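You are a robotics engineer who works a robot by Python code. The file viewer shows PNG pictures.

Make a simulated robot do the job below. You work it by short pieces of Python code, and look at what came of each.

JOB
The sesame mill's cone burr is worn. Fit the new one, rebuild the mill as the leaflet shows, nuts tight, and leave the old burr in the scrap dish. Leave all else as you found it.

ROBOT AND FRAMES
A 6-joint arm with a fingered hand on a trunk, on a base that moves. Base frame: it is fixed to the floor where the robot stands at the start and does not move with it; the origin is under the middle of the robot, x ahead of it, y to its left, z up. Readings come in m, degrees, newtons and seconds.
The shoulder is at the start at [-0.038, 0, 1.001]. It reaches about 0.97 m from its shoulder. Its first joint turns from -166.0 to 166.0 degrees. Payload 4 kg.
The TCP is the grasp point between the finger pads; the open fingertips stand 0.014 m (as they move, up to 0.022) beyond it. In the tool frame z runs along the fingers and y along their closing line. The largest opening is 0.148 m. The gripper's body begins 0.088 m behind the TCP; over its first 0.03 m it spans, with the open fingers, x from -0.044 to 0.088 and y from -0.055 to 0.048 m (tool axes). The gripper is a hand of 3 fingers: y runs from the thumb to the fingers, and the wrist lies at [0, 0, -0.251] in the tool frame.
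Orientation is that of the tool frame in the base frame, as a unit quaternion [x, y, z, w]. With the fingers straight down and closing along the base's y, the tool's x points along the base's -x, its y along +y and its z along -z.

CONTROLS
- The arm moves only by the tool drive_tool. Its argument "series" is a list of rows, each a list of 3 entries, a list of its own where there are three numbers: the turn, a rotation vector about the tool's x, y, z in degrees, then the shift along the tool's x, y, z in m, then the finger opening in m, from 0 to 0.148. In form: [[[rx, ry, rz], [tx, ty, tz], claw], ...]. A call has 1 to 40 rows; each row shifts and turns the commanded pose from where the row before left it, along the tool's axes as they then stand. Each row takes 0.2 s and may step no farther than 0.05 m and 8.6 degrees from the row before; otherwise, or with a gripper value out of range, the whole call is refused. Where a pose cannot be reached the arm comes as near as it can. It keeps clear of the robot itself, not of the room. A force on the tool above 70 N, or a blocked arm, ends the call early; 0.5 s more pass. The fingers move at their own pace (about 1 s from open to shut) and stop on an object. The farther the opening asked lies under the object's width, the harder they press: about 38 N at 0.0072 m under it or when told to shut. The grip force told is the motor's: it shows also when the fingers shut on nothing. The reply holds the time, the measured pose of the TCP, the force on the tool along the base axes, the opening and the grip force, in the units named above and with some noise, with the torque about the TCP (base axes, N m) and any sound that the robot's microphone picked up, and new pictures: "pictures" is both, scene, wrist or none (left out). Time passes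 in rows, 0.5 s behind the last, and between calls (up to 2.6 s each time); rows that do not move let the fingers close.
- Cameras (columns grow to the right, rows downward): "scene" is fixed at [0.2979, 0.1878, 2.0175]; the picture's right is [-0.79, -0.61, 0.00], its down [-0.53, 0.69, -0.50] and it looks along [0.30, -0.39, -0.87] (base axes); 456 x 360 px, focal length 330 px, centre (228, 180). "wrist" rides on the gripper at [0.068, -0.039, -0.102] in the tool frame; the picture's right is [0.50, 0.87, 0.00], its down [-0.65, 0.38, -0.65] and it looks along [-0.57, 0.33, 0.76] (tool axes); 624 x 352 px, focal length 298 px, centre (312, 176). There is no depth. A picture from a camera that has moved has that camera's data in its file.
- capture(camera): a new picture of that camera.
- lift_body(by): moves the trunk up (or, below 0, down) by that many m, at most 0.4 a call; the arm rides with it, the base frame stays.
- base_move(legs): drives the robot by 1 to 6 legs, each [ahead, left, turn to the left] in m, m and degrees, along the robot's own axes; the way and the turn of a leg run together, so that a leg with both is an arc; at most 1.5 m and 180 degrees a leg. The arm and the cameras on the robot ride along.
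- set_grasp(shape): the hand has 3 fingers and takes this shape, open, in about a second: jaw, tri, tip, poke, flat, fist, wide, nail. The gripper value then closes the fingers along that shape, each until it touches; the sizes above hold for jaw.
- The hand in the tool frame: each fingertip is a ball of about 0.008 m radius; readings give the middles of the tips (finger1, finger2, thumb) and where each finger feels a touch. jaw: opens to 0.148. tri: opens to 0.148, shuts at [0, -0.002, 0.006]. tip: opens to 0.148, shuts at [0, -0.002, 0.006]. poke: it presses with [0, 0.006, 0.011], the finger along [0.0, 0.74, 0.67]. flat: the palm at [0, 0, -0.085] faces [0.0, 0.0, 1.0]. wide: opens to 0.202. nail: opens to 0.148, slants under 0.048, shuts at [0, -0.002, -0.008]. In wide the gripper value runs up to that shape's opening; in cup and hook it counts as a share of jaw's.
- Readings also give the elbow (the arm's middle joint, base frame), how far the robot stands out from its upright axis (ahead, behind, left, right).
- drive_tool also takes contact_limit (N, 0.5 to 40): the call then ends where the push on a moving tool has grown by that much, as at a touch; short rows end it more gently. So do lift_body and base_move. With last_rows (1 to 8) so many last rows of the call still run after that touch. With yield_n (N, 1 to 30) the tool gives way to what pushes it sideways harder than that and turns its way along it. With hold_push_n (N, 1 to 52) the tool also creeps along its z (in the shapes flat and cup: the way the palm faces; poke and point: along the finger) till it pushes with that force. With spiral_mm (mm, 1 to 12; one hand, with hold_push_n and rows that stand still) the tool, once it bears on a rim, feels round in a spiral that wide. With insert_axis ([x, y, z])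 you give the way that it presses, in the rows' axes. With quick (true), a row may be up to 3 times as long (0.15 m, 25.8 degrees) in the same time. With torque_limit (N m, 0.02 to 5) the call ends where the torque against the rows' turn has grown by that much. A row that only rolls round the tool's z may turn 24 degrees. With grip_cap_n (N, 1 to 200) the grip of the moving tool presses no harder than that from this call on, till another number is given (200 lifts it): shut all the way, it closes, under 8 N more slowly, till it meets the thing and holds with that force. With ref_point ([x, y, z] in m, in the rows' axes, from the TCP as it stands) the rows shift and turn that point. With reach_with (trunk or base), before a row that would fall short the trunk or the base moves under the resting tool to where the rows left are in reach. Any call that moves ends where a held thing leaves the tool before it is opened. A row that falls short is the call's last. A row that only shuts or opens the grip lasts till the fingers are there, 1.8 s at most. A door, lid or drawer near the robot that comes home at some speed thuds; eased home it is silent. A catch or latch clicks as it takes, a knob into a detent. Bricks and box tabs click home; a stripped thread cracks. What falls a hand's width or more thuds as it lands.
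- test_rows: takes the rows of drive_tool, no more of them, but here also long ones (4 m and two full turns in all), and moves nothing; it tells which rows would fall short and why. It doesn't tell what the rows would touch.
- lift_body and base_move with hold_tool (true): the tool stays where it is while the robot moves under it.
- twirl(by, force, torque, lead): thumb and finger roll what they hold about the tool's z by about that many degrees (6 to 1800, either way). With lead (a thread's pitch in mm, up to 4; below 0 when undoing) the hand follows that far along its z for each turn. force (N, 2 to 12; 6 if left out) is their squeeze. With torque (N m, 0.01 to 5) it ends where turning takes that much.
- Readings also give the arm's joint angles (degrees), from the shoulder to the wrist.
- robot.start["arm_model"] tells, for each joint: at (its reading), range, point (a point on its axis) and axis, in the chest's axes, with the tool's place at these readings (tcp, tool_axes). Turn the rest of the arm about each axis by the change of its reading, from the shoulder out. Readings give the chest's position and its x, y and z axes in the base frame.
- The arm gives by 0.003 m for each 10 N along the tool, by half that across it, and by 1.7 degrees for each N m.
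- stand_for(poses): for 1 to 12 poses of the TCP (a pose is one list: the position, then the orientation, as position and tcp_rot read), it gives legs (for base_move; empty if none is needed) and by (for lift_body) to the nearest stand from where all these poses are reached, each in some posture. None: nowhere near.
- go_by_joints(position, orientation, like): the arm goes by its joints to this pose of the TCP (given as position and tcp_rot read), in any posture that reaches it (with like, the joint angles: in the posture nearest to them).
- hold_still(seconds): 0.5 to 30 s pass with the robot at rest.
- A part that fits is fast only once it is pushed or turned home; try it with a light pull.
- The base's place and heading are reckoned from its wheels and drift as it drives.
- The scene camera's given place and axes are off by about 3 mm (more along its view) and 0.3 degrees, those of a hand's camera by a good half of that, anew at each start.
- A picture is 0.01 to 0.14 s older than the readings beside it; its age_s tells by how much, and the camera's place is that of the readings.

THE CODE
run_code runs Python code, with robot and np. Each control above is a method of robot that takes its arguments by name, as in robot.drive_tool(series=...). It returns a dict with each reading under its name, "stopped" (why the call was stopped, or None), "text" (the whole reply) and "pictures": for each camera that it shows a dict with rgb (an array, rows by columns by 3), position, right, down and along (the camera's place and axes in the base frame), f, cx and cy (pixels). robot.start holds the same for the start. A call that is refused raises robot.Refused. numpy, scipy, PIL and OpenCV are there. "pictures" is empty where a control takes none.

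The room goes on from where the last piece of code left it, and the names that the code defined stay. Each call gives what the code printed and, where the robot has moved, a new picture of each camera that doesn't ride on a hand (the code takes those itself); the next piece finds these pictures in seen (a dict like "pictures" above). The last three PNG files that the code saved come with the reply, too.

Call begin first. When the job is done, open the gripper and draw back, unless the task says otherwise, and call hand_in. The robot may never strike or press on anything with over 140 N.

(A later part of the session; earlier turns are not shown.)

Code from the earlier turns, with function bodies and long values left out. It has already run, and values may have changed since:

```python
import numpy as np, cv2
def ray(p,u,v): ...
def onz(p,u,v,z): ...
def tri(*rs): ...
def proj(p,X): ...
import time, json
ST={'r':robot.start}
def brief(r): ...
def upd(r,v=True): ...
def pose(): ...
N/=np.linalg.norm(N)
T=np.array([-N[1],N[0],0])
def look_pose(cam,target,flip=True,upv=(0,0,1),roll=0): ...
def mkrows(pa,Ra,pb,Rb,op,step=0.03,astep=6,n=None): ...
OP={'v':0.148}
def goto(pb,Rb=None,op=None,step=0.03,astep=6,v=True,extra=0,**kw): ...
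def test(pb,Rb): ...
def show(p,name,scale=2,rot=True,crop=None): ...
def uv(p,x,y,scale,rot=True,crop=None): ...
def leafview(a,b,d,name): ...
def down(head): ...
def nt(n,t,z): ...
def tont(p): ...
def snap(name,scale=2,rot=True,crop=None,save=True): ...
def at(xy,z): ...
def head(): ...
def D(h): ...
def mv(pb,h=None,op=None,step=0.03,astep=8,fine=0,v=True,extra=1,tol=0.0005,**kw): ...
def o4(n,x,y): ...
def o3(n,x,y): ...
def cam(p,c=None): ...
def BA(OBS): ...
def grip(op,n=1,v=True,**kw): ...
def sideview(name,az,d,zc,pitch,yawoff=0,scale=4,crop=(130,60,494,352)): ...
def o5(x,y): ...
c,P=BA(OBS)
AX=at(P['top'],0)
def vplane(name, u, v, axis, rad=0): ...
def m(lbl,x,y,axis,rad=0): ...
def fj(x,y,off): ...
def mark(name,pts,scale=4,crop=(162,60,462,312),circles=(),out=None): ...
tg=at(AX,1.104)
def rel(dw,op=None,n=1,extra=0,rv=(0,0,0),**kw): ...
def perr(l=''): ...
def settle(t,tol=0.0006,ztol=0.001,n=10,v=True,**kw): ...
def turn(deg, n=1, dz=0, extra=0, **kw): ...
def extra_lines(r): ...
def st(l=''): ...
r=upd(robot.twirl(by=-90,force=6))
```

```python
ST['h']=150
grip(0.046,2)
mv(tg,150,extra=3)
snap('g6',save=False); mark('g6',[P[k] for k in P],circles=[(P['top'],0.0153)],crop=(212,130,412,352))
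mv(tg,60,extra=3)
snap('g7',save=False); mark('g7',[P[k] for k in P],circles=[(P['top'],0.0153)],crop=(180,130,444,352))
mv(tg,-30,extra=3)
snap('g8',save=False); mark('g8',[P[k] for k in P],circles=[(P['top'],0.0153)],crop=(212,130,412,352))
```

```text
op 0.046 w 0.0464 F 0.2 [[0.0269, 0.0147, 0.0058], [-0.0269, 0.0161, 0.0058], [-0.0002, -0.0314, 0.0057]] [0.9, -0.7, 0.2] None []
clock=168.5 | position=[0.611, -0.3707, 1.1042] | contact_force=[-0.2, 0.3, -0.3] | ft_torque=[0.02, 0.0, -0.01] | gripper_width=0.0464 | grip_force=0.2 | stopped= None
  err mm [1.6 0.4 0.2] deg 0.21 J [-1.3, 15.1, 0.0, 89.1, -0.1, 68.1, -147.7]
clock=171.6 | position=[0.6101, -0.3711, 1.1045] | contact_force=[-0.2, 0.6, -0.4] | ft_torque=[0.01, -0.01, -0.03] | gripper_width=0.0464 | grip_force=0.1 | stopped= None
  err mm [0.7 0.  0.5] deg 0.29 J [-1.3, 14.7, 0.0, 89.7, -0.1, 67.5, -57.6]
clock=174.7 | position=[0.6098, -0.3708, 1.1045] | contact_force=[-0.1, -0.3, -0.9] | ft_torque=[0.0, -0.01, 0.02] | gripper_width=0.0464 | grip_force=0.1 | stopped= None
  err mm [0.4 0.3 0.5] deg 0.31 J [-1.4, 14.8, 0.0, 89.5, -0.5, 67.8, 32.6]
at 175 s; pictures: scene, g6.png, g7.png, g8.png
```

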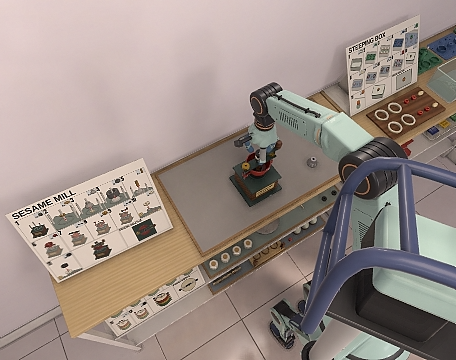

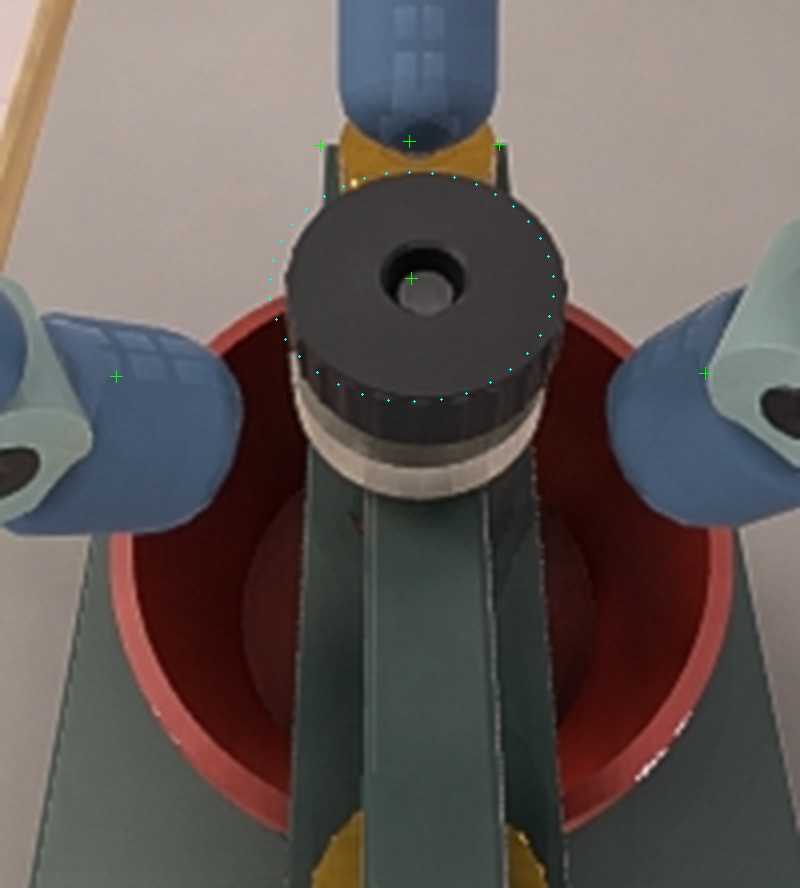

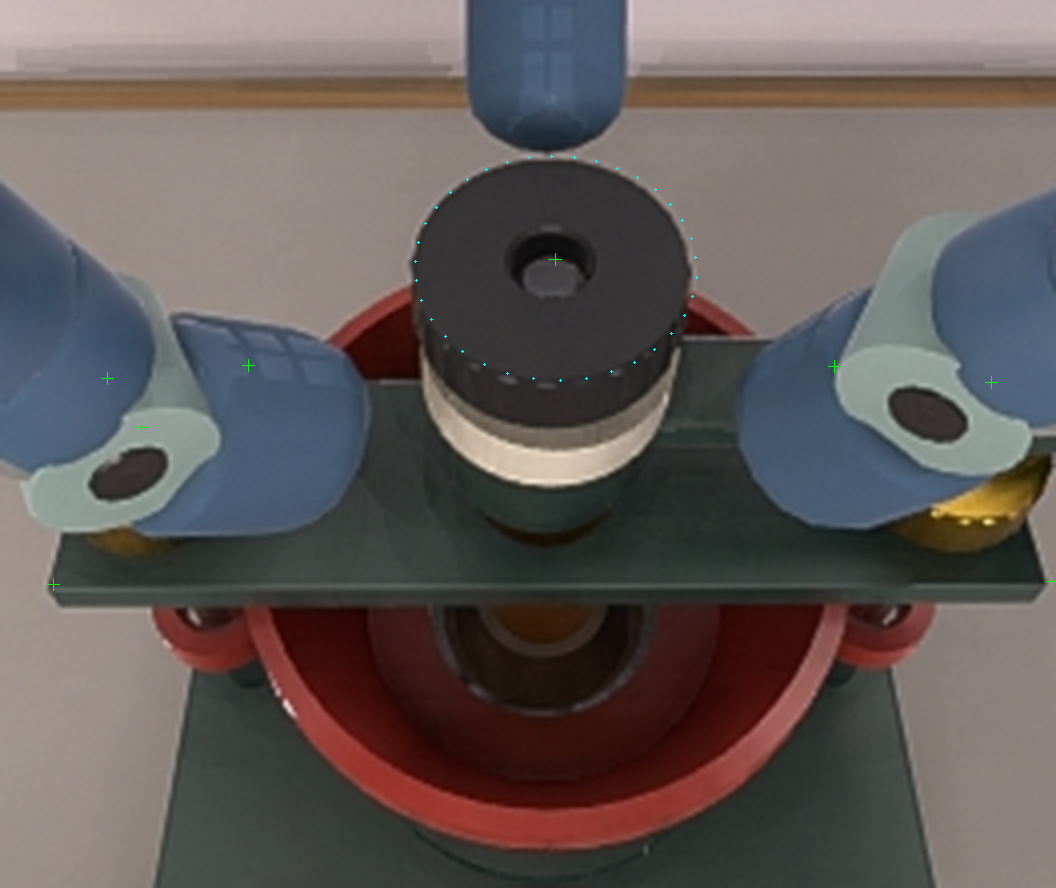

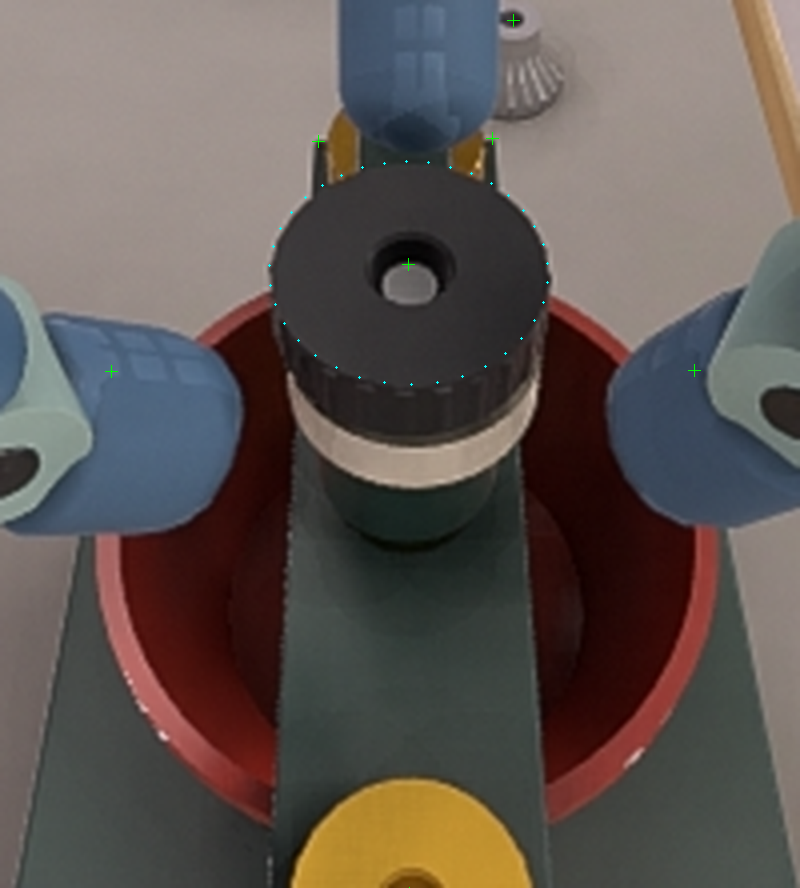

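```python
mv(tg,-150,v=False); settle(tg)
grip(0.0,3,grip_cap_n=7)
for i in range(7):
    turn(-45,n=3,dz=0.00025,extra=2); st()
print(ST['r']['fingertips'])
snap('g9',save=False); mark('g9',[P[k] for k in P],circles=[(P['top'],0.0153)],crop=(180,130,444,352))
```

```text
settled 9 [-0.3 -0.7  1.2] [-0.07 -0.09 -0.05] F [0.2, 0.4, -0.3]
op 0.0 w 0.0254 F 7.1 [[0.0181, 0.0102, 0.0058], [-0.0167, 0.0105, 0.0064], [0.0003, -0.0208, 0.006]] [0.6, 0.1, -0.1] None ['touch: [[0.0128, 0.0056, 0.006], [-0.0117, 0.0069, 0.0058], [0.0008, -0.0163, 0.0062]]']
 h -105.0 rel [   0.8   -1.  1104.2] F [-1.59, 0.22, -0.35] T [0.04, -0.04, -0.02] w 0.0265 g 6.7 []
 h -60.2 rel [   1.1   -0.8 1104.6] F [-0.31, -0.09, 0.12] T [0.04, -0.03, 0.0] w 0.0266 g 7.2 []
 h -14.8 rel [   1.2    0.6 1105. ] F [1.43, -1.42, -0.09] T [-0.03, -0.01, -0.06] w 0.0266 g 7.1 []
 h 30.1 rel [   1.6    1.1 1105.2] F [0.13, 0.06, -0.46] T [-0.04, 0.01, -0.04] w 0.027 g 6.9 []
 h 75.2 rel [   1.4    1.1 1105.5] F [2.11, -0.27, -1.95] T [-0.01, -0.02, -0.03] w 0.0269 g 7.3 []
 h 120.0 rel [   1.3    0.7 1105.2] F [-0.18, 0.25, -1.32] T [0.02, -0.01, -0.06] w 0.0269 g 6.8 []
 h 165.1 rel [   1.     0.3 1105.7] F [0.53, 1.94, -1.7] T [0.06, -0.01, -0.04] w 0.0269 g 7.4 []
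[[0.0163, 0.0104, 0.0055], [-0.0168, 0.0111, 0.0065], [-0.0002, -0.021, 0.0042]]
at 194 s; pictures: scene, g9.png
```

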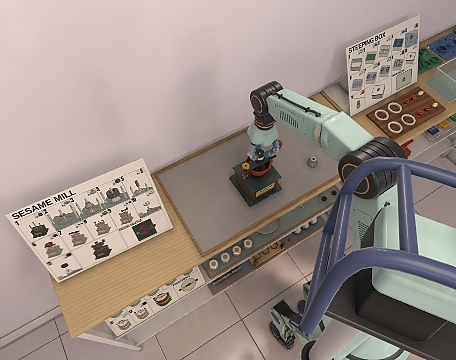

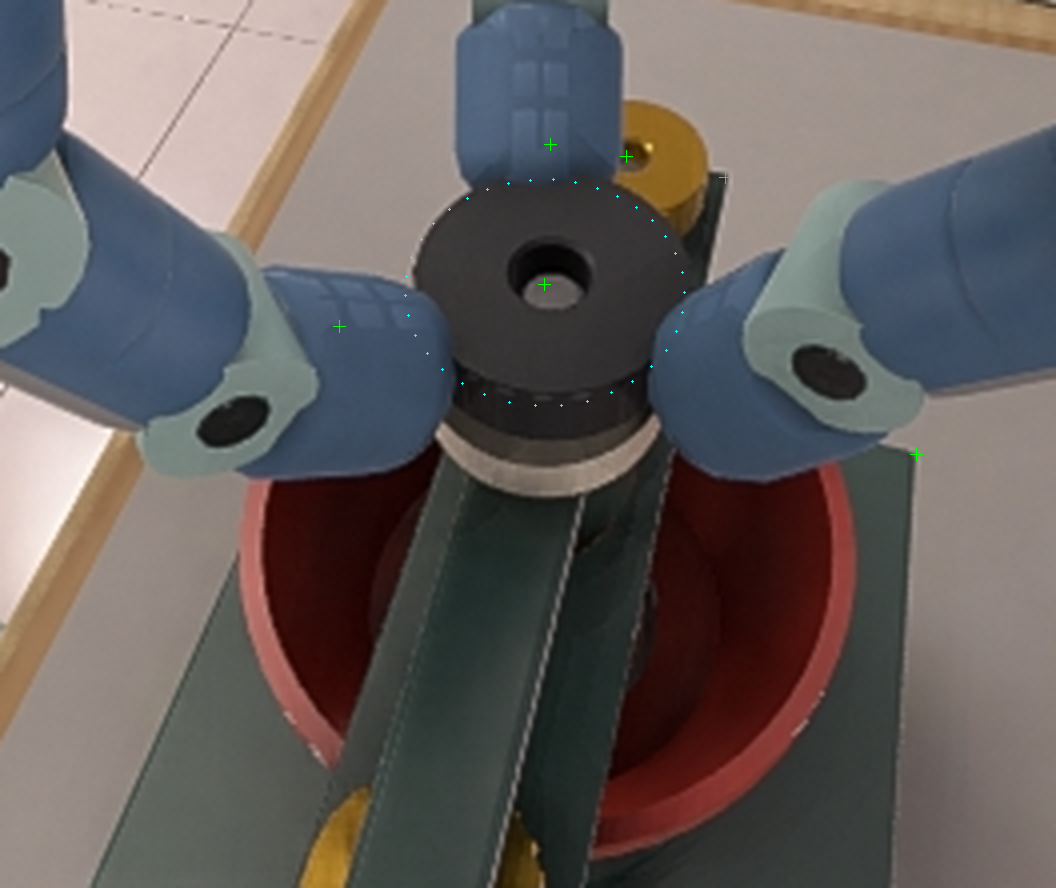

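```python
def fz():
    r=ST['r']; return r.get('mean force',r['contact_force'])[2]
def unscrew_stroke(ax,z,h0,h1,lead,opn,cap=7,pull=0.002,parts=3):
    grip(opn,1,v=False)
    mv(at(ax,z),h0,v=False,astep=20 if False else 8); settle(at(ax,z),tol=0.0009,n=5,v=False)
    grip(0.0,2,v=False,grip_cap_n=cap); st('  grip')
    for k in range(parts):
        d=(h1-h0)/parts
        turn(-d,n=int(np.ceil(abs(d)/15)),dz=lead*d/360,extra=2); st('  turn')
        if ST['r']['stopped']: return 'stop'
    rel(np.array([0,0,pull]),extra=3); st('  pull')
    f=fz()
    if f>-1.2:
        rel(np.array([0,0,pull]),extra=3); st('  pull2'); f=fz()
        if f>-1.2: return 'free'
    return 'on'
AXB=AX+0.001*N
z=1.1052
for i in range(2):
    res=unscrew_stroke(AXB,z,-150,165,0.00125,0.042); print(res)
    z+=0.0011
    if res!='on':break
snap('g10',save=False); mark('g10',[P[k] for k in P],circles=[(P['top'],0.0153)],crop=(180,130,444,352))
```

```text
grip h -149.9 rel [   1.     0.6 1104.3] F [-0.23, 0.23, -0.01] T [0.01, 0.02, -0.03] w 0.0254 g 4.8 []
  turn h -44.7 rel [   1.6    0.6 1105.2] F [-2.64, 1.55, -0.14] T [0.02, 0.04, -0.03] w 0.0249 g 6.8 []
  turn h 59.9 rel [   1.4   -0.7 1105.6] F [-1.37, -0.37, -1.62] T [-0.06, 0.02, -0.03] w 0.0242 g 7.1 []
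  turn h 164.9 rel [   1.8    0.5 1105.4] F [-0.31, 0.01, -2.86] T [0.0, -0.01, -0.01] w 0.0245 g 7.2 []
  pull h 164.8 rel [   1.6    0.3 1107.7] F [-0.83, 0.24, -7.21] T [0.03, -0.01, 0.0] w 0.0244 g 6.9 []
on
  grip h -150.1 rel [   1.     0.5 1105.5] F [0.02, -0.53, 0.25] T [0.0, 0.02, 0.03] w 0.0247 g 7.1 []
  turn h -44.8 rel [   1.     1.3 1106.1] F [3.02, -0.74, -1.07] T [0.0, -0.02, -0.01] w 0.0244 g 7.2 []
  turn h 60.2 rel [   0.6    0.9 1107.7] F [-1.01, 0.09, -3.28] T [0.0, -0.01, -0.01] w 0.025 g 6.8 []
  turn h 165.1 rel [   0.3   -0.9 1108.2] F [-0.82, -0.28, -2.51] T [-0.01, 0.0, -0.03] w 0.025 g 7.7 []
  pull h 165.0 rel [   0.6   -0.2 1108.2] F [-1.33, -1.95, -4.32] T [-0.02, 0.01, -0.01] w 0.0247 g 7.2 []
on
at 235 s; pictures: scene, g10.png
```

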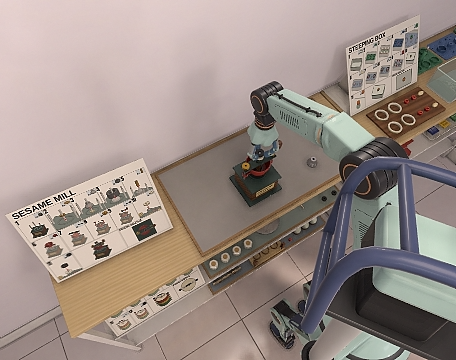

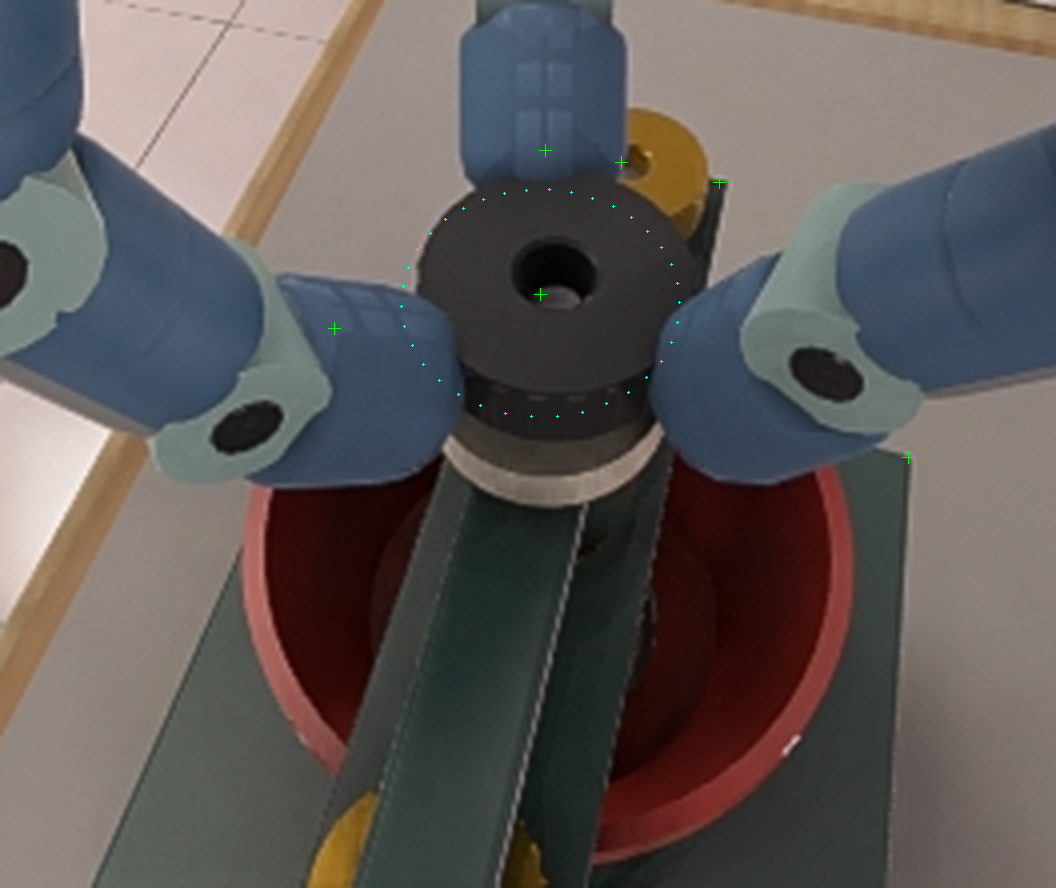

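```python
def unscrew_stroke(ax,z,h0,h1,lead,opn,cap=7,pull=0.0015,parts=3,v=True):
    grip(opn,1,v=False)
    mv(at(ax,z),h0,v=False); settle(at(ax,z),tol=0.0009,n=5,v=False)
    grip(0.0,3,v=False,grip_cap_n=cap)
    if v: st('  grip')
    for k in range(parts):
        d=(h1-h0)/parts
        turn(-d,n=int(np.ceil(abs(d)/15)),dz=lead*d/360,extra=2)
        if v or k==parts-1: st('  turn')
        if ST['r']['stopped']: return 'stop'
    for k in range(3):
        if fz()<-2: return 'on'
        rel(np.array([0,0,pull]),extra=3); st('  pull')
    return 'on' if fz()<-2 else 'free'
total=30+90+315*3
for i in range(5):
    res=unscrew_stroke(AXB,z,-150,165,0.00125,0.042); total+=315; print(res,total)
    z+=0.0011
    if res!='on':break
snap('g11',save=False); mark('g11',[P[k] for k in P],circles=[(P['top'],0.0153)],crop=(180,130,444,352))
```

```text
grip h -150.0 rel [   1.4    0.4 1106.9] F [0.2, -0.21, 0.15] T [0.0, -0.04, -0.02] w 0.0235 g 5.1 []
  turn h -44.8 rel [   1.2    0.6 1105.9] F [1.52, 3.11, 0.06] T [0.03, -0.01, -0.01] w 0.0251 g 7.4 []
  turn h 60.5 rel [  -0.4    0.7 1107.4] F [-1.12, 2.47, 0.06] T [0.02, 0.0, -0.02] w 0.0247 g 7.3 []
  turn h 165.1 rel [   1.3   -1.6 1107.9] F [-1.32, 0.46, -1.86] T [0.02, 0.02, -0.11] w 0.0244 g 7.2 []
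  pull h 164.8 rel [   1.4   -1.5 1108.4] F [-1.45, -0.04, -4.45] T [0.01, 0.02, 0.01] w 0.0243 g 7.0 []
on 1380
  grip h -150.0 rel [   1.5    0.4 1108.3] F [0.71, 0.22, 0.15] T [0.0, -0.03, -0.01] w 0.0239 g 7.0 []
  turn h -45.2 rel [   0.5    1.6 1109.1] F [2.7, 1.3, -0.01] T [0.02, -0.05, -0.02] w 0.0246 g 6.9 []
  turn h 60.0 rel [   0.4    0.8 1109.2] F [-0.22, 1.11, 0.11] T [0.0, 0.0, 0.04] w 0.0244 g 7.2 []
  turn h 165.0 rel [   0.3   -1.9 1110.4] F [0.29, -0.17, -0.46] T [-0.02, 0.01, -0.01] w 0.0246 g 7.4 []
  pull h 164.8 rel [   1.    -1.9 1113.7] F [0.06, -0.24, -0.09] T [0.01, 0.03, 0.01] w 0.0242 g 7.6 []
  pull h 164.8 rel [   1.5   -0.3 1115.4] F [0.25, 0.18, -0.32] T [0.02, -0.01, -0.01] w 0.0242 g 7.0 []
  pull h 164.8 rel [   0.7   -2.4 1115.4] F [-0.13, -0.2, -0.15] T [-0.03, -0.01, 0.0] w 0.0242 g 6.8 []
free 1695
at 277 s; pictures: scene, g11.png
```

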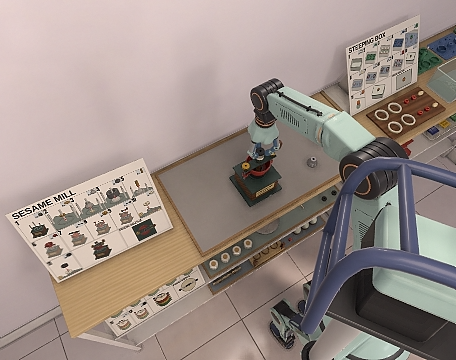

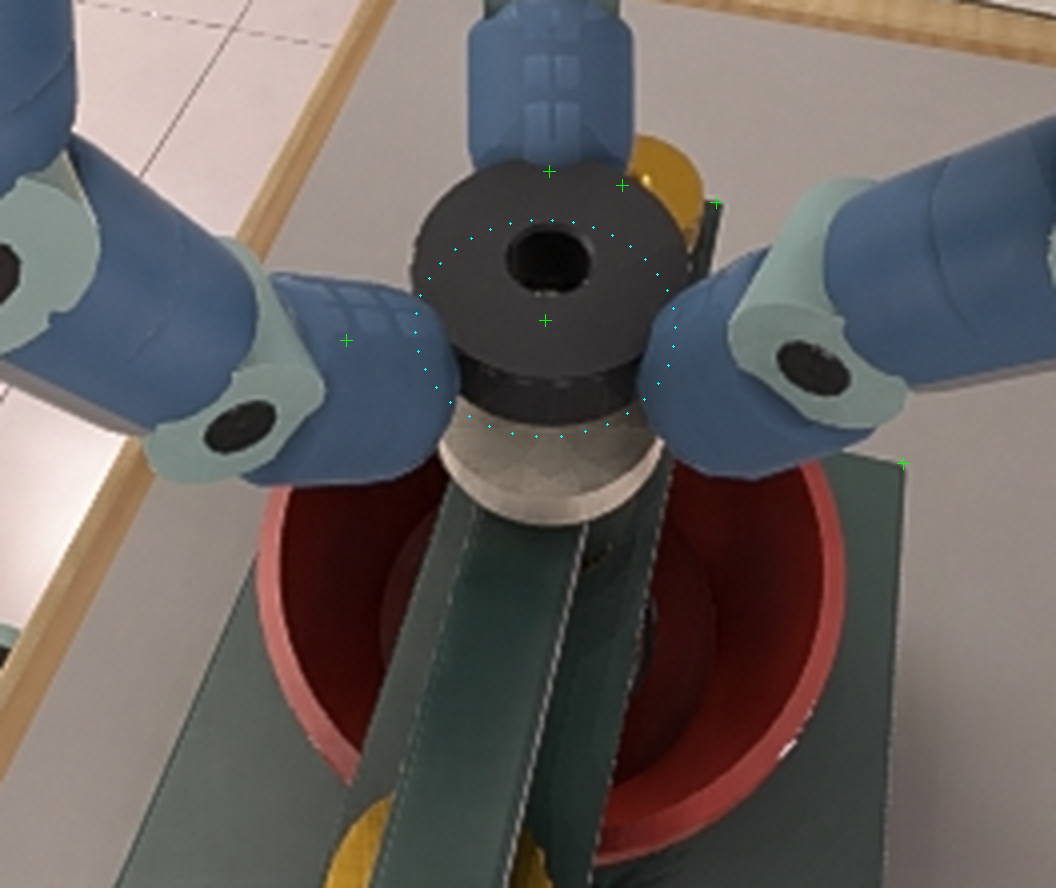

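```python
mv(at(AXB,1.135),165,step=0.008,v=False); mv(at(AXB,1.17),60); 
snap('g12',4,crop=(162,100,462,352))
SP={'black':nt(0.615,0.03,0)}
mv(at(SP['black'],1.17),60,v=False)
mv(at(SP['black'],0.925),60)
snap('g13',3)
```

```text
clock=281.7 | position=[0.6107, -0.3701, 1.1703] | contact_force=[0.0, -0.6, 0.2] | ft_torque=[-0.02, 0.02, 0.03] | gripper_width=0.0241 | grip_force=7.1 | stopped= None
  err mm [0.3 1.4 0.3] deg 0.75 J [-1.4, 13.4, 0.0, 80.5, -0.3, 78.6, -58.0]
clock=286.1 | position=[0.5863, -0.1868, 0.9266] | contact_force=[-0.1, -0.5, -0.4] | ft_torque=[0.0, -0.01, -0.03] | gripper_width=0.0226 | grip_force=6.7 | stopped= None
  err mm [-0.1  1.1  1.6] deg 0.41 J [-22.7, 22.9, 0.0, 111.5, -4.7, 38.0, -32.8]
at 286 s; pictures: scene, g12.png, g13.png
```

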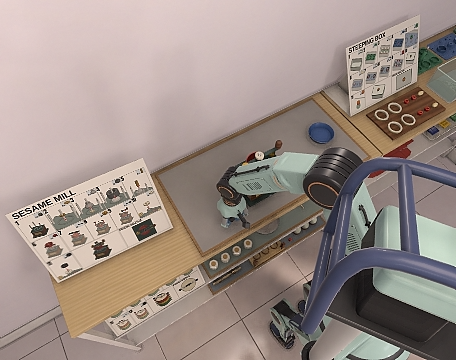

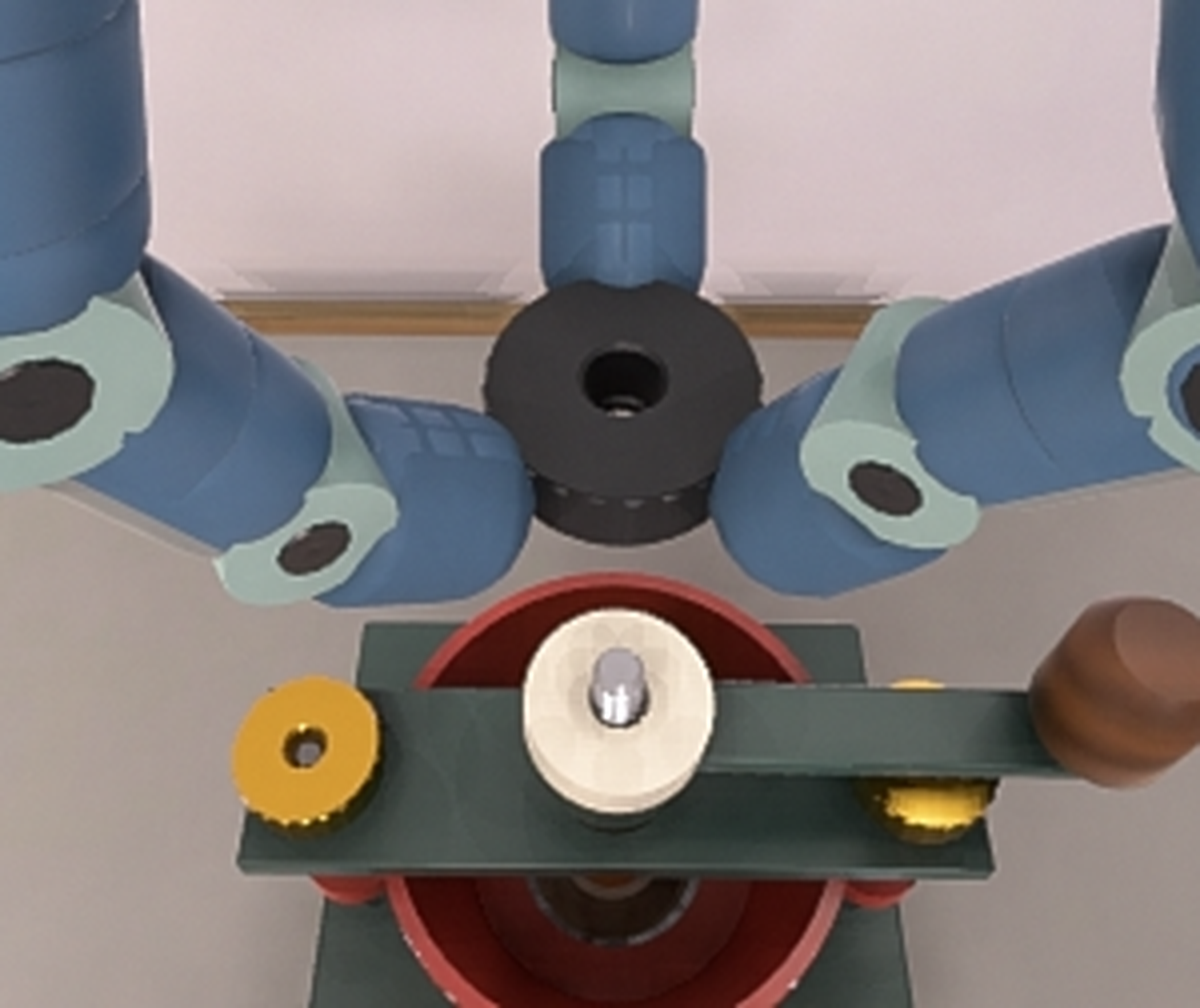

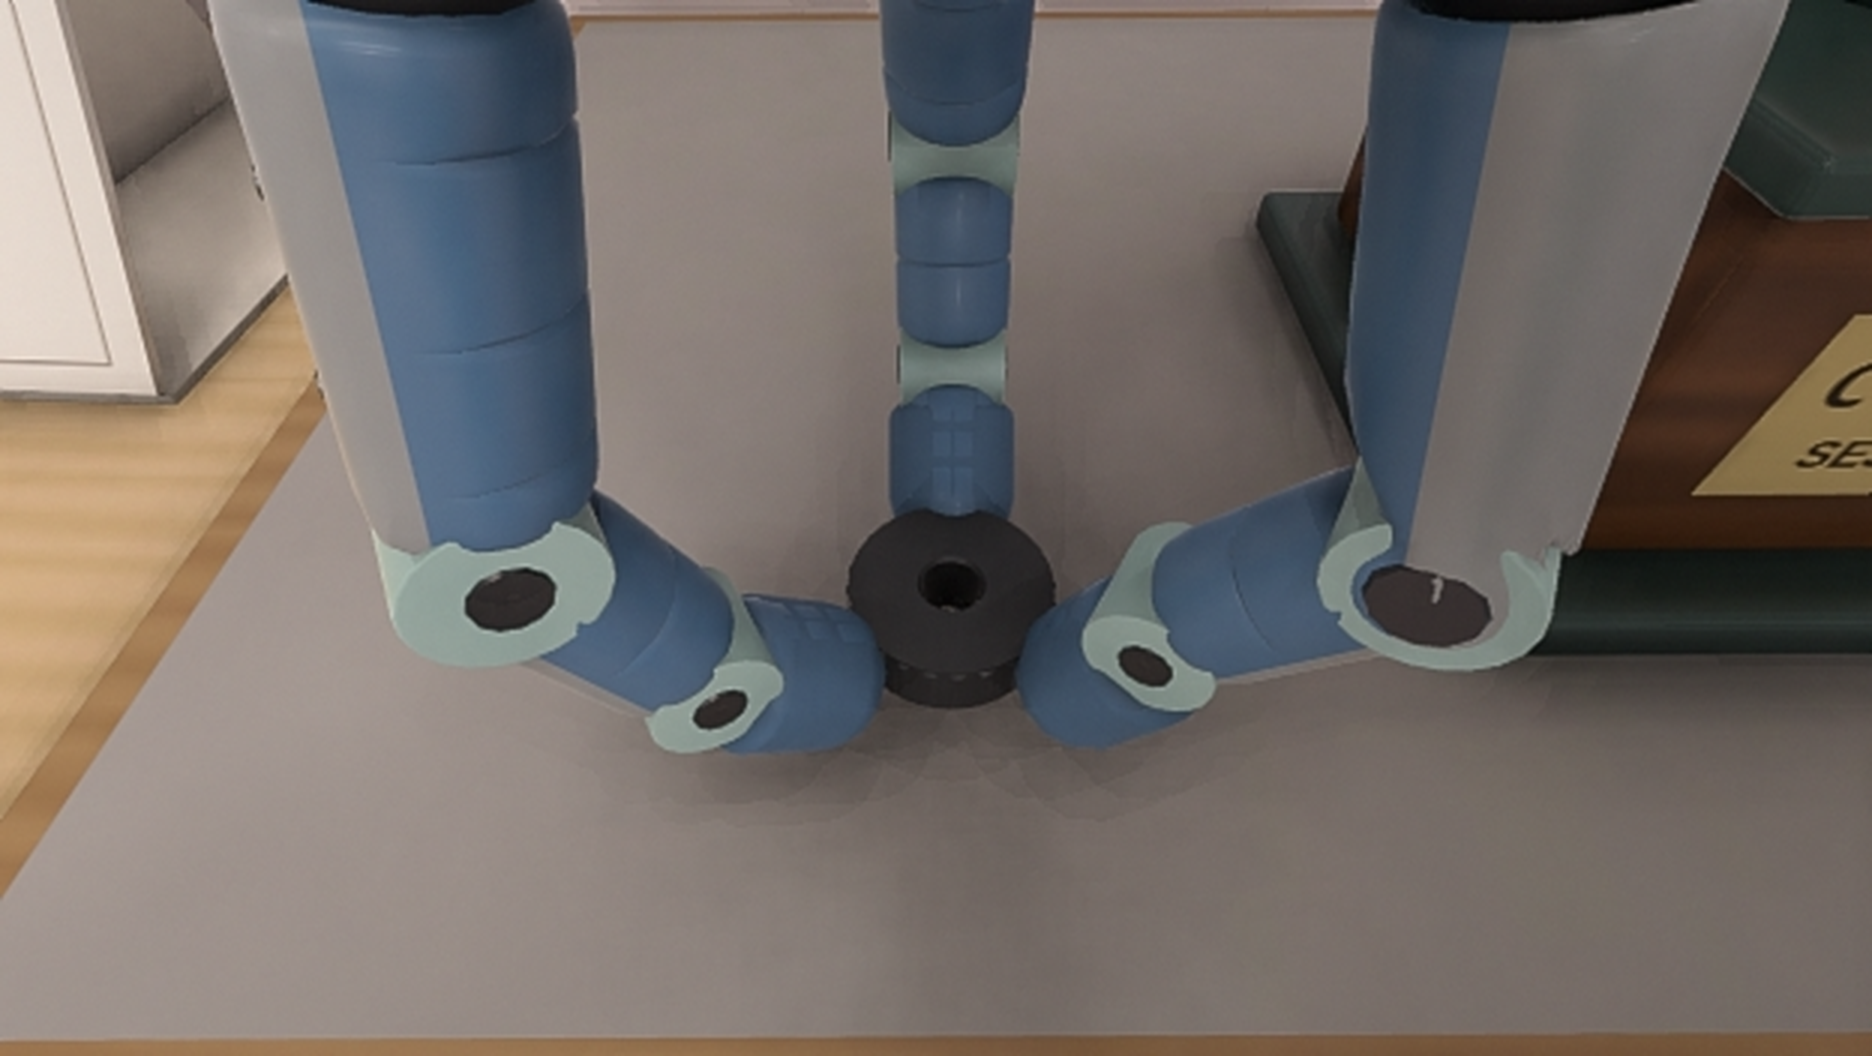

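```python
def lower(dist,lim=2.5,step=0.002,**kw):
    n=int(np.ceil(dist/step))
    r=rel(np.array([0,0,-dist]),n=n,contact_limit=lim,**kw); st('lower'); return r
lower(0.032)
upd(robot.hold_still(seconds=0.5),False); st()
snap('g14',4,crop=(162,100,462,352))
```

```text
lower h 60.0 rel [-83.5 166.3 903.8] F [0.0, 0.3, 0.1] T [0.0, 0.01, 0.0] w 0.0226 g 7.2 ["stopped in row 13: the force on the tool changed by as much as was asked; the commanded pose now lies on the row's line, as far along as the tool got"]
 h 60.0 rel [-83.5 166.3 903.8] F [-0.04, -0.24, 0.99] T [0.0, 0.02, 0.01] w 0.0226 g 7.1 []
at 290 s; pictures: scene, g14.png
```

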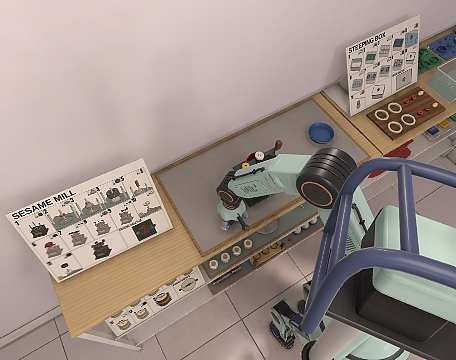

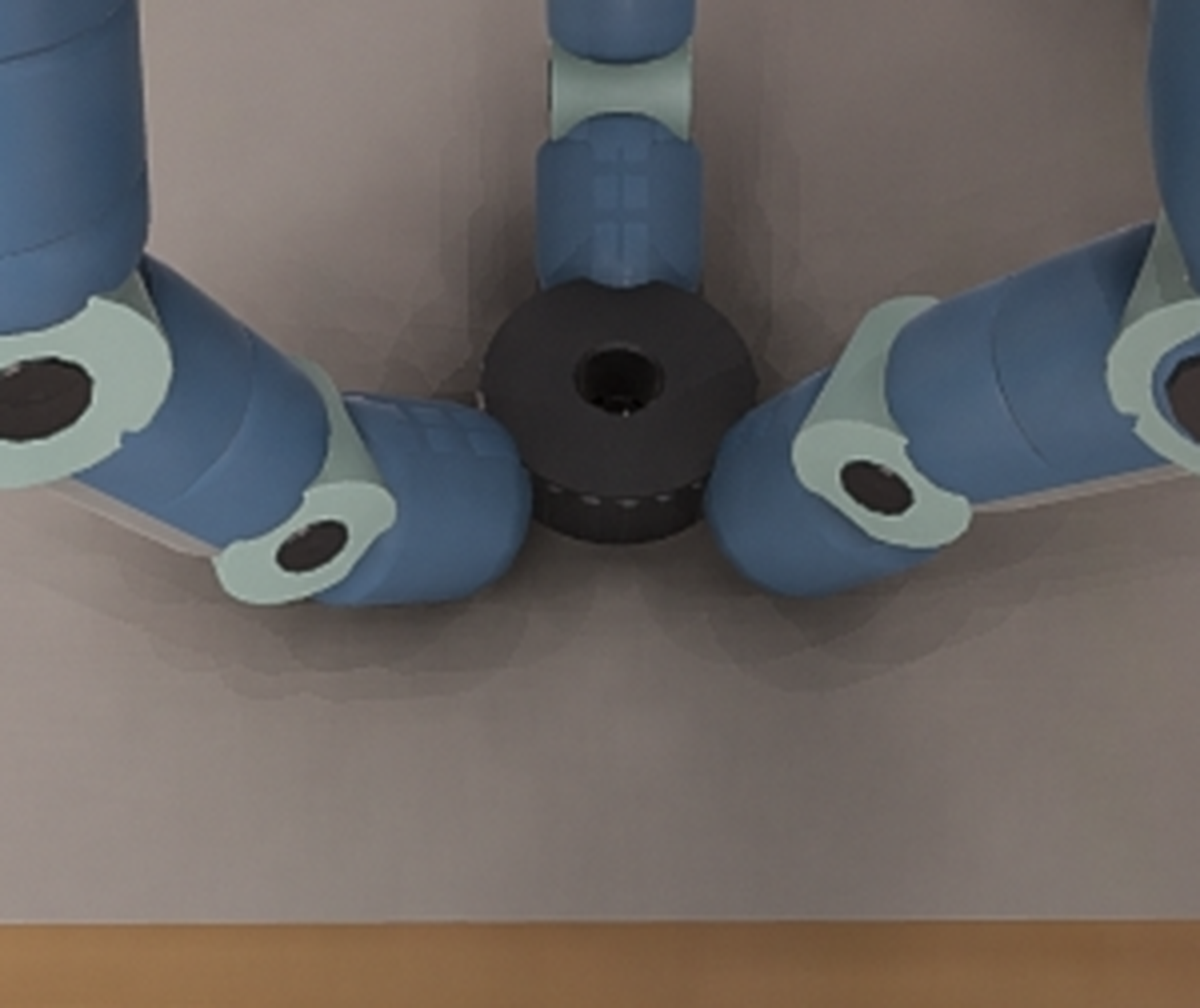

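```python
SP['black']=pose()[0].copy()
grip(0.046,2,v=False)
mv(at(SP['black'],0.95),60,v=False,extra=3)
snap('b1',save=False); mark('b1',[at(SP['black'],0.902)],circles=[(at(SP['black'],0.902),0.0153)],crop=(212,130,412,352))
mv(at(SP['black'],1.16),60,v=False)
mv(at(AXB,1.16),30,v=False)
mv(at(AXB,1.11),30,v=False)
mv(at(AXB,1.0925),30,step=0.005,contact_limit=4); settle(at(AXB,1.0925))
snap('i1',save=False); mark('i1',[at(AXB,1.09)],circles=[(at(AXB,1.09),0.015)],crop=(180,130,444,352))
```

```text
clock=298.3 | position=[0.6101, -0.3746, 1.0922] | contact_force=[-0.4, 0.4, 0.0] | ft_torque=[-0.02, 0.03, 0.05] | gripper_width=0.0471 | grip_force=0.1 | stopped= None
  err mm [-0.3 -3.1 -0.3] deg 0.35 J [-1.1, 15.5, 0.0, 90.4, -0.3, 66.0, -27.7]
settled 9 [-1.3  1.3 -0.1] [ 0.07  0.09 -0.05] F [0.1, -0.3, 0.6]
at 304 s; pictures: scene, b1.png, i1.png
```

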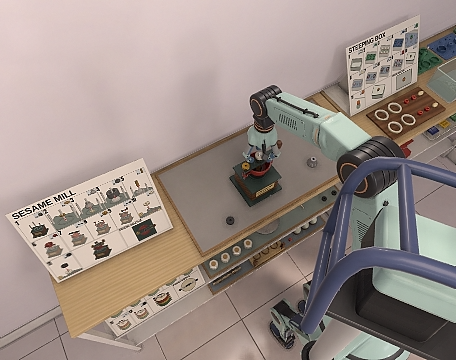

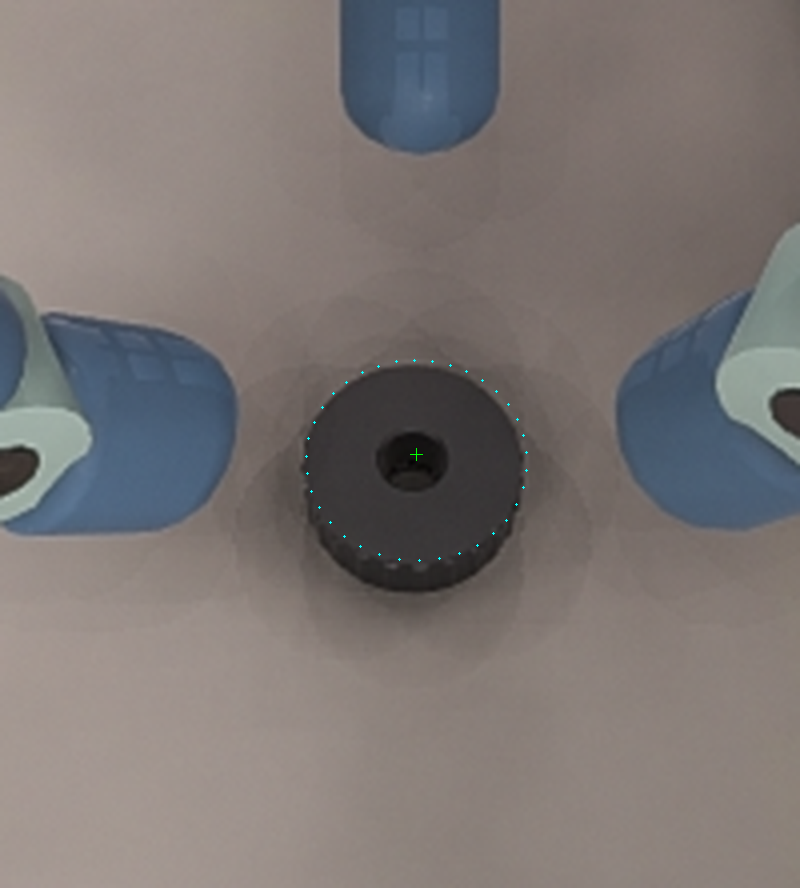

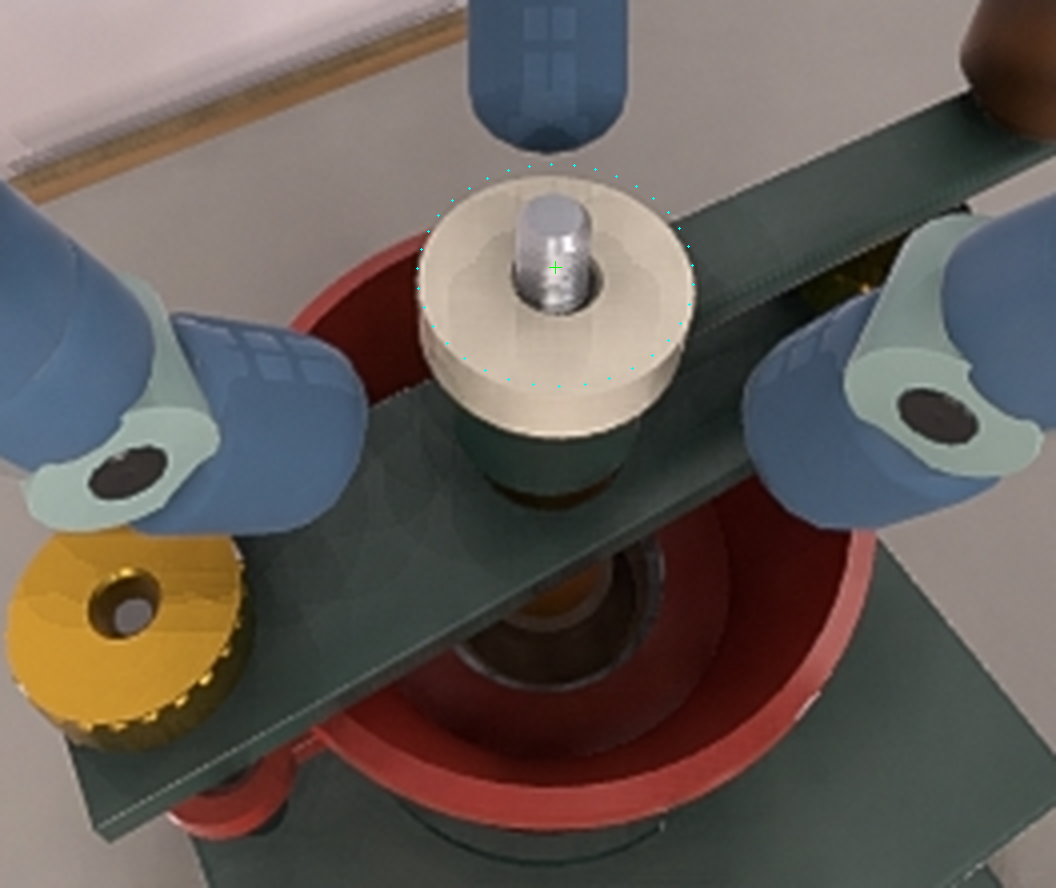

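```python
def settle(t,tol=0.0006,ztol=0.001,n=14,v=True,Rt=None,**kw):
    t=np.array(t,float); k=0
    if Rt is None: Rt=D(ST['h'])
    for i in range(n):
        p,Rr=pose(); e=t-p
        rv=np.degrees((Rr.inv()*Rt).as_rotvec())
        if np.linalg.norm(e[:2])<=tol*(1+0.06*i) and abs(e[2])<=ztol*(1+0.06*i) and np.linalg.norm(rv[:2])<0.35: break
        if np.linalg.norm(e)>0.004: g=1;k=0
        else: k+=1; g=max(0.25,1/(k+0.5))
        dw=Rr.inv().apply(e*g); op=float(OP['v'])
        rows=[[(rv*g).tolist(),(dw+[0,0,-0.0012]).tolist(),op],[[0,0,0],[0,0,0.0012],op],[[0,0,0],[0,0,0],op]]
        r=upd(robot.drive_tool(series=rows,**kw),False)
        if r['stopped']: print('STOP',r['stopped']); break
    p,Rr=pose()
    if v: print('settled',i,((p-t)*1000).round(1),np.degrees((Rt.inv()*Rr).as_rotvec()).round(2),'F',ST['r']['contact_force'])
t0=time.time()
settle(at(AX,1.092))
grip(0.0,3,grip_cap_n=7); st()
snap('i2',save=False); mark('i2',[at(AX,1.09)],circles=[(at(AX,1.09),0.015)],crop=(180,130,444,352))
rel(np.array([0,0,0.006]),n=3,extra=2); st()
rel(np.array([0,0,0.03]),n=10,extra=2,contact_limit=5); st()
snap('i3',save=False); mark('i3',[at(AX,1.081),at(AX,1.099)],circles=[(at(AX,1.081),0.0118)],crop=(180,130,444,352))
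print(time.time()-t0)
```

```text
settled 11 [ 0.9 -0.2  1.2] [-0.01  0.16 -0.05] F [-0.1, 0.1, -0.2]
op 0.0 w 0.0259 F 4.7 [[0.0172, 0.0103, 0.0061], [-0.0182, 0.0098, 0.0053], [-0.0007, -0.0206, 0.0056]] [0.8, 0.3, -0.4] None ['touch: [[0.0131, 0.0059, 0.0063], [-0.0139, 0.0059, 0.0063], [-0.0003, -0.0136, 0.0054]]']
 h 30.0 rel [   1.2    0.5 1092.5] F [0.48, 0.25, 0.19] T [0.0, 0.0, 0.02] w 0.0259 g 4.7 []
 h 30.0 rel [   0.9    0.5 1096.3] F [0.64, 0.03, -0.39] T [-0.03, -0.02, 0.0] w 0.0261 g 5.1 []
 h 30.0 rel [   2.    -0.7 1127.7] F [0.06, -0.09, 0.28] T [-0.02, 0.01, 0.01] w 0.0262 g 4.8 []
18.186038970947266
at 318 s; pictures: scene, i2.png, i3.png
```

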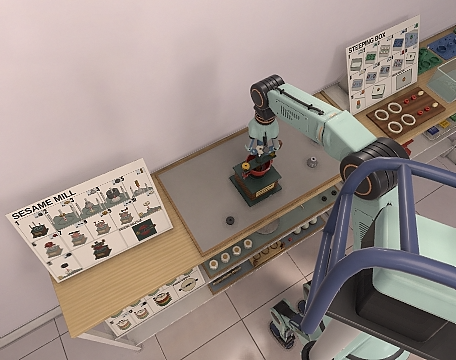

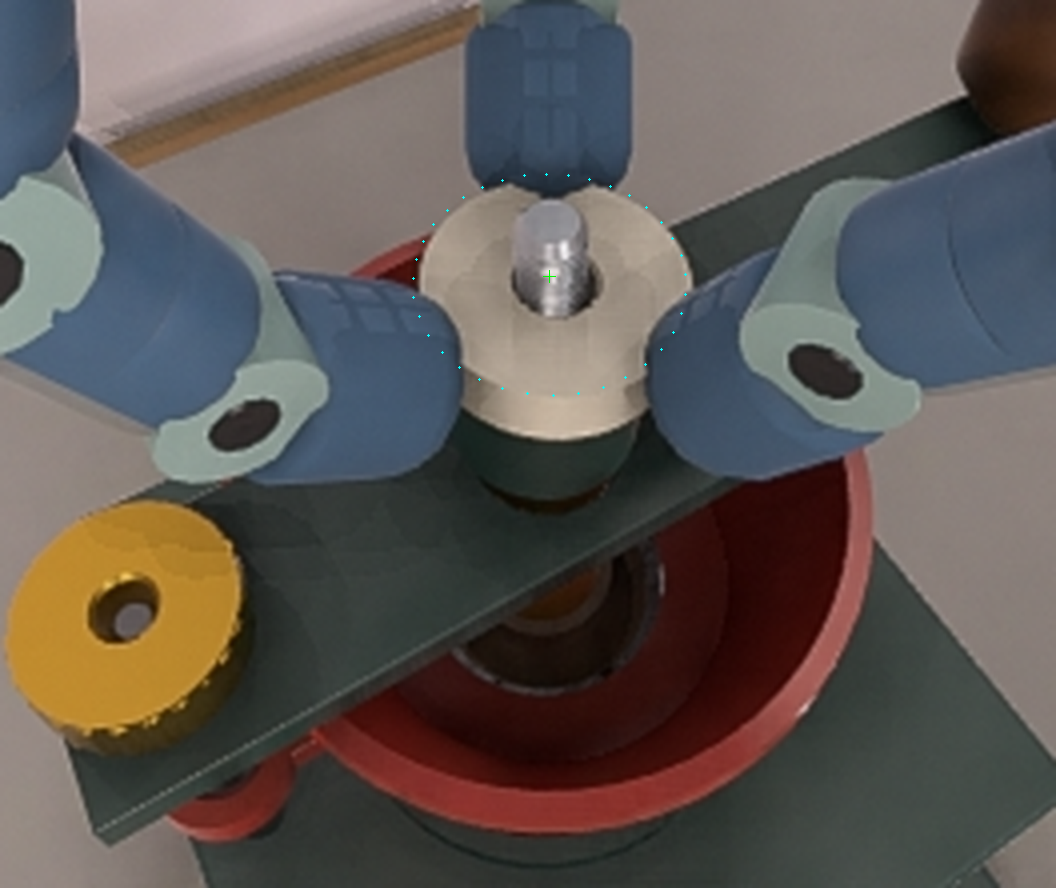

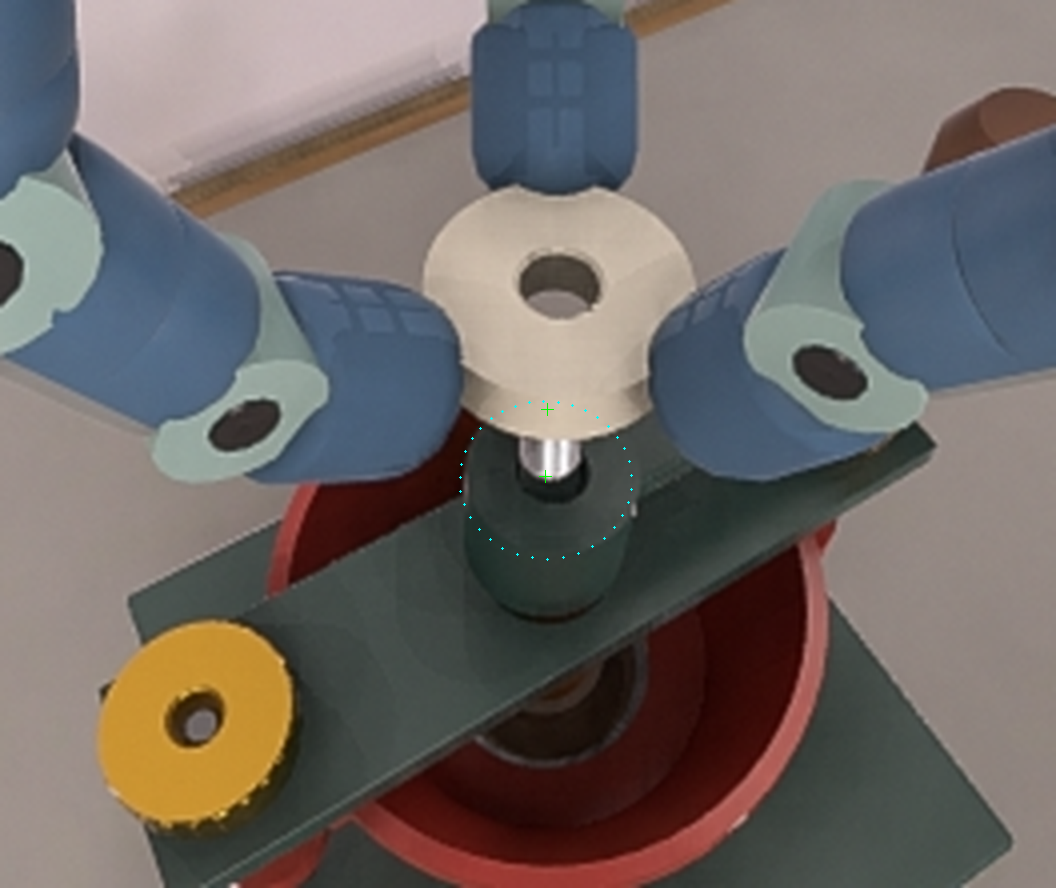

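```python
mv(at(AX,1.16),60,v=False)
snap('i4',4,crop=(162,100,462,352))
tb=SP['black']-0.0008*N+0.0006*T
mv(at(tb,1.16),60,v=False)
mv(at(tb,0.922),60,v=False); settle(at(tb,0.922),ztol=0.002)
lower(0.014,lim=2,step=0.001)
upd(robot.hold_still(seconds=0.5),False); st()
snap('i5',4,crop=(212,130,412,352))
```

```text
settled 11 [0.9 0.2 0.5] [-0.21  0.1  -0.14] F [0.0, 0.0, 0.5]
lower h 60.1 rel [-84.  168.3 913.2] F [-0.8, -0.2, 0.6] T [0.01, -0.02, 0.0] w 0.0261 g 4.8 ["stopped in row 11: the force on the tool changed by as much as was asked; the commanded pose now lies on the row's line, as far along as the tool got"]
 h 60.1 rel [-83.9 168.3 913.3] F [-0.01, 0.19, 1.13] T [-0.04, -0.02, 0.0] w 0.0257 g 4.8 []
at 335 s; pictures: scene, i4.png, i5.png
```

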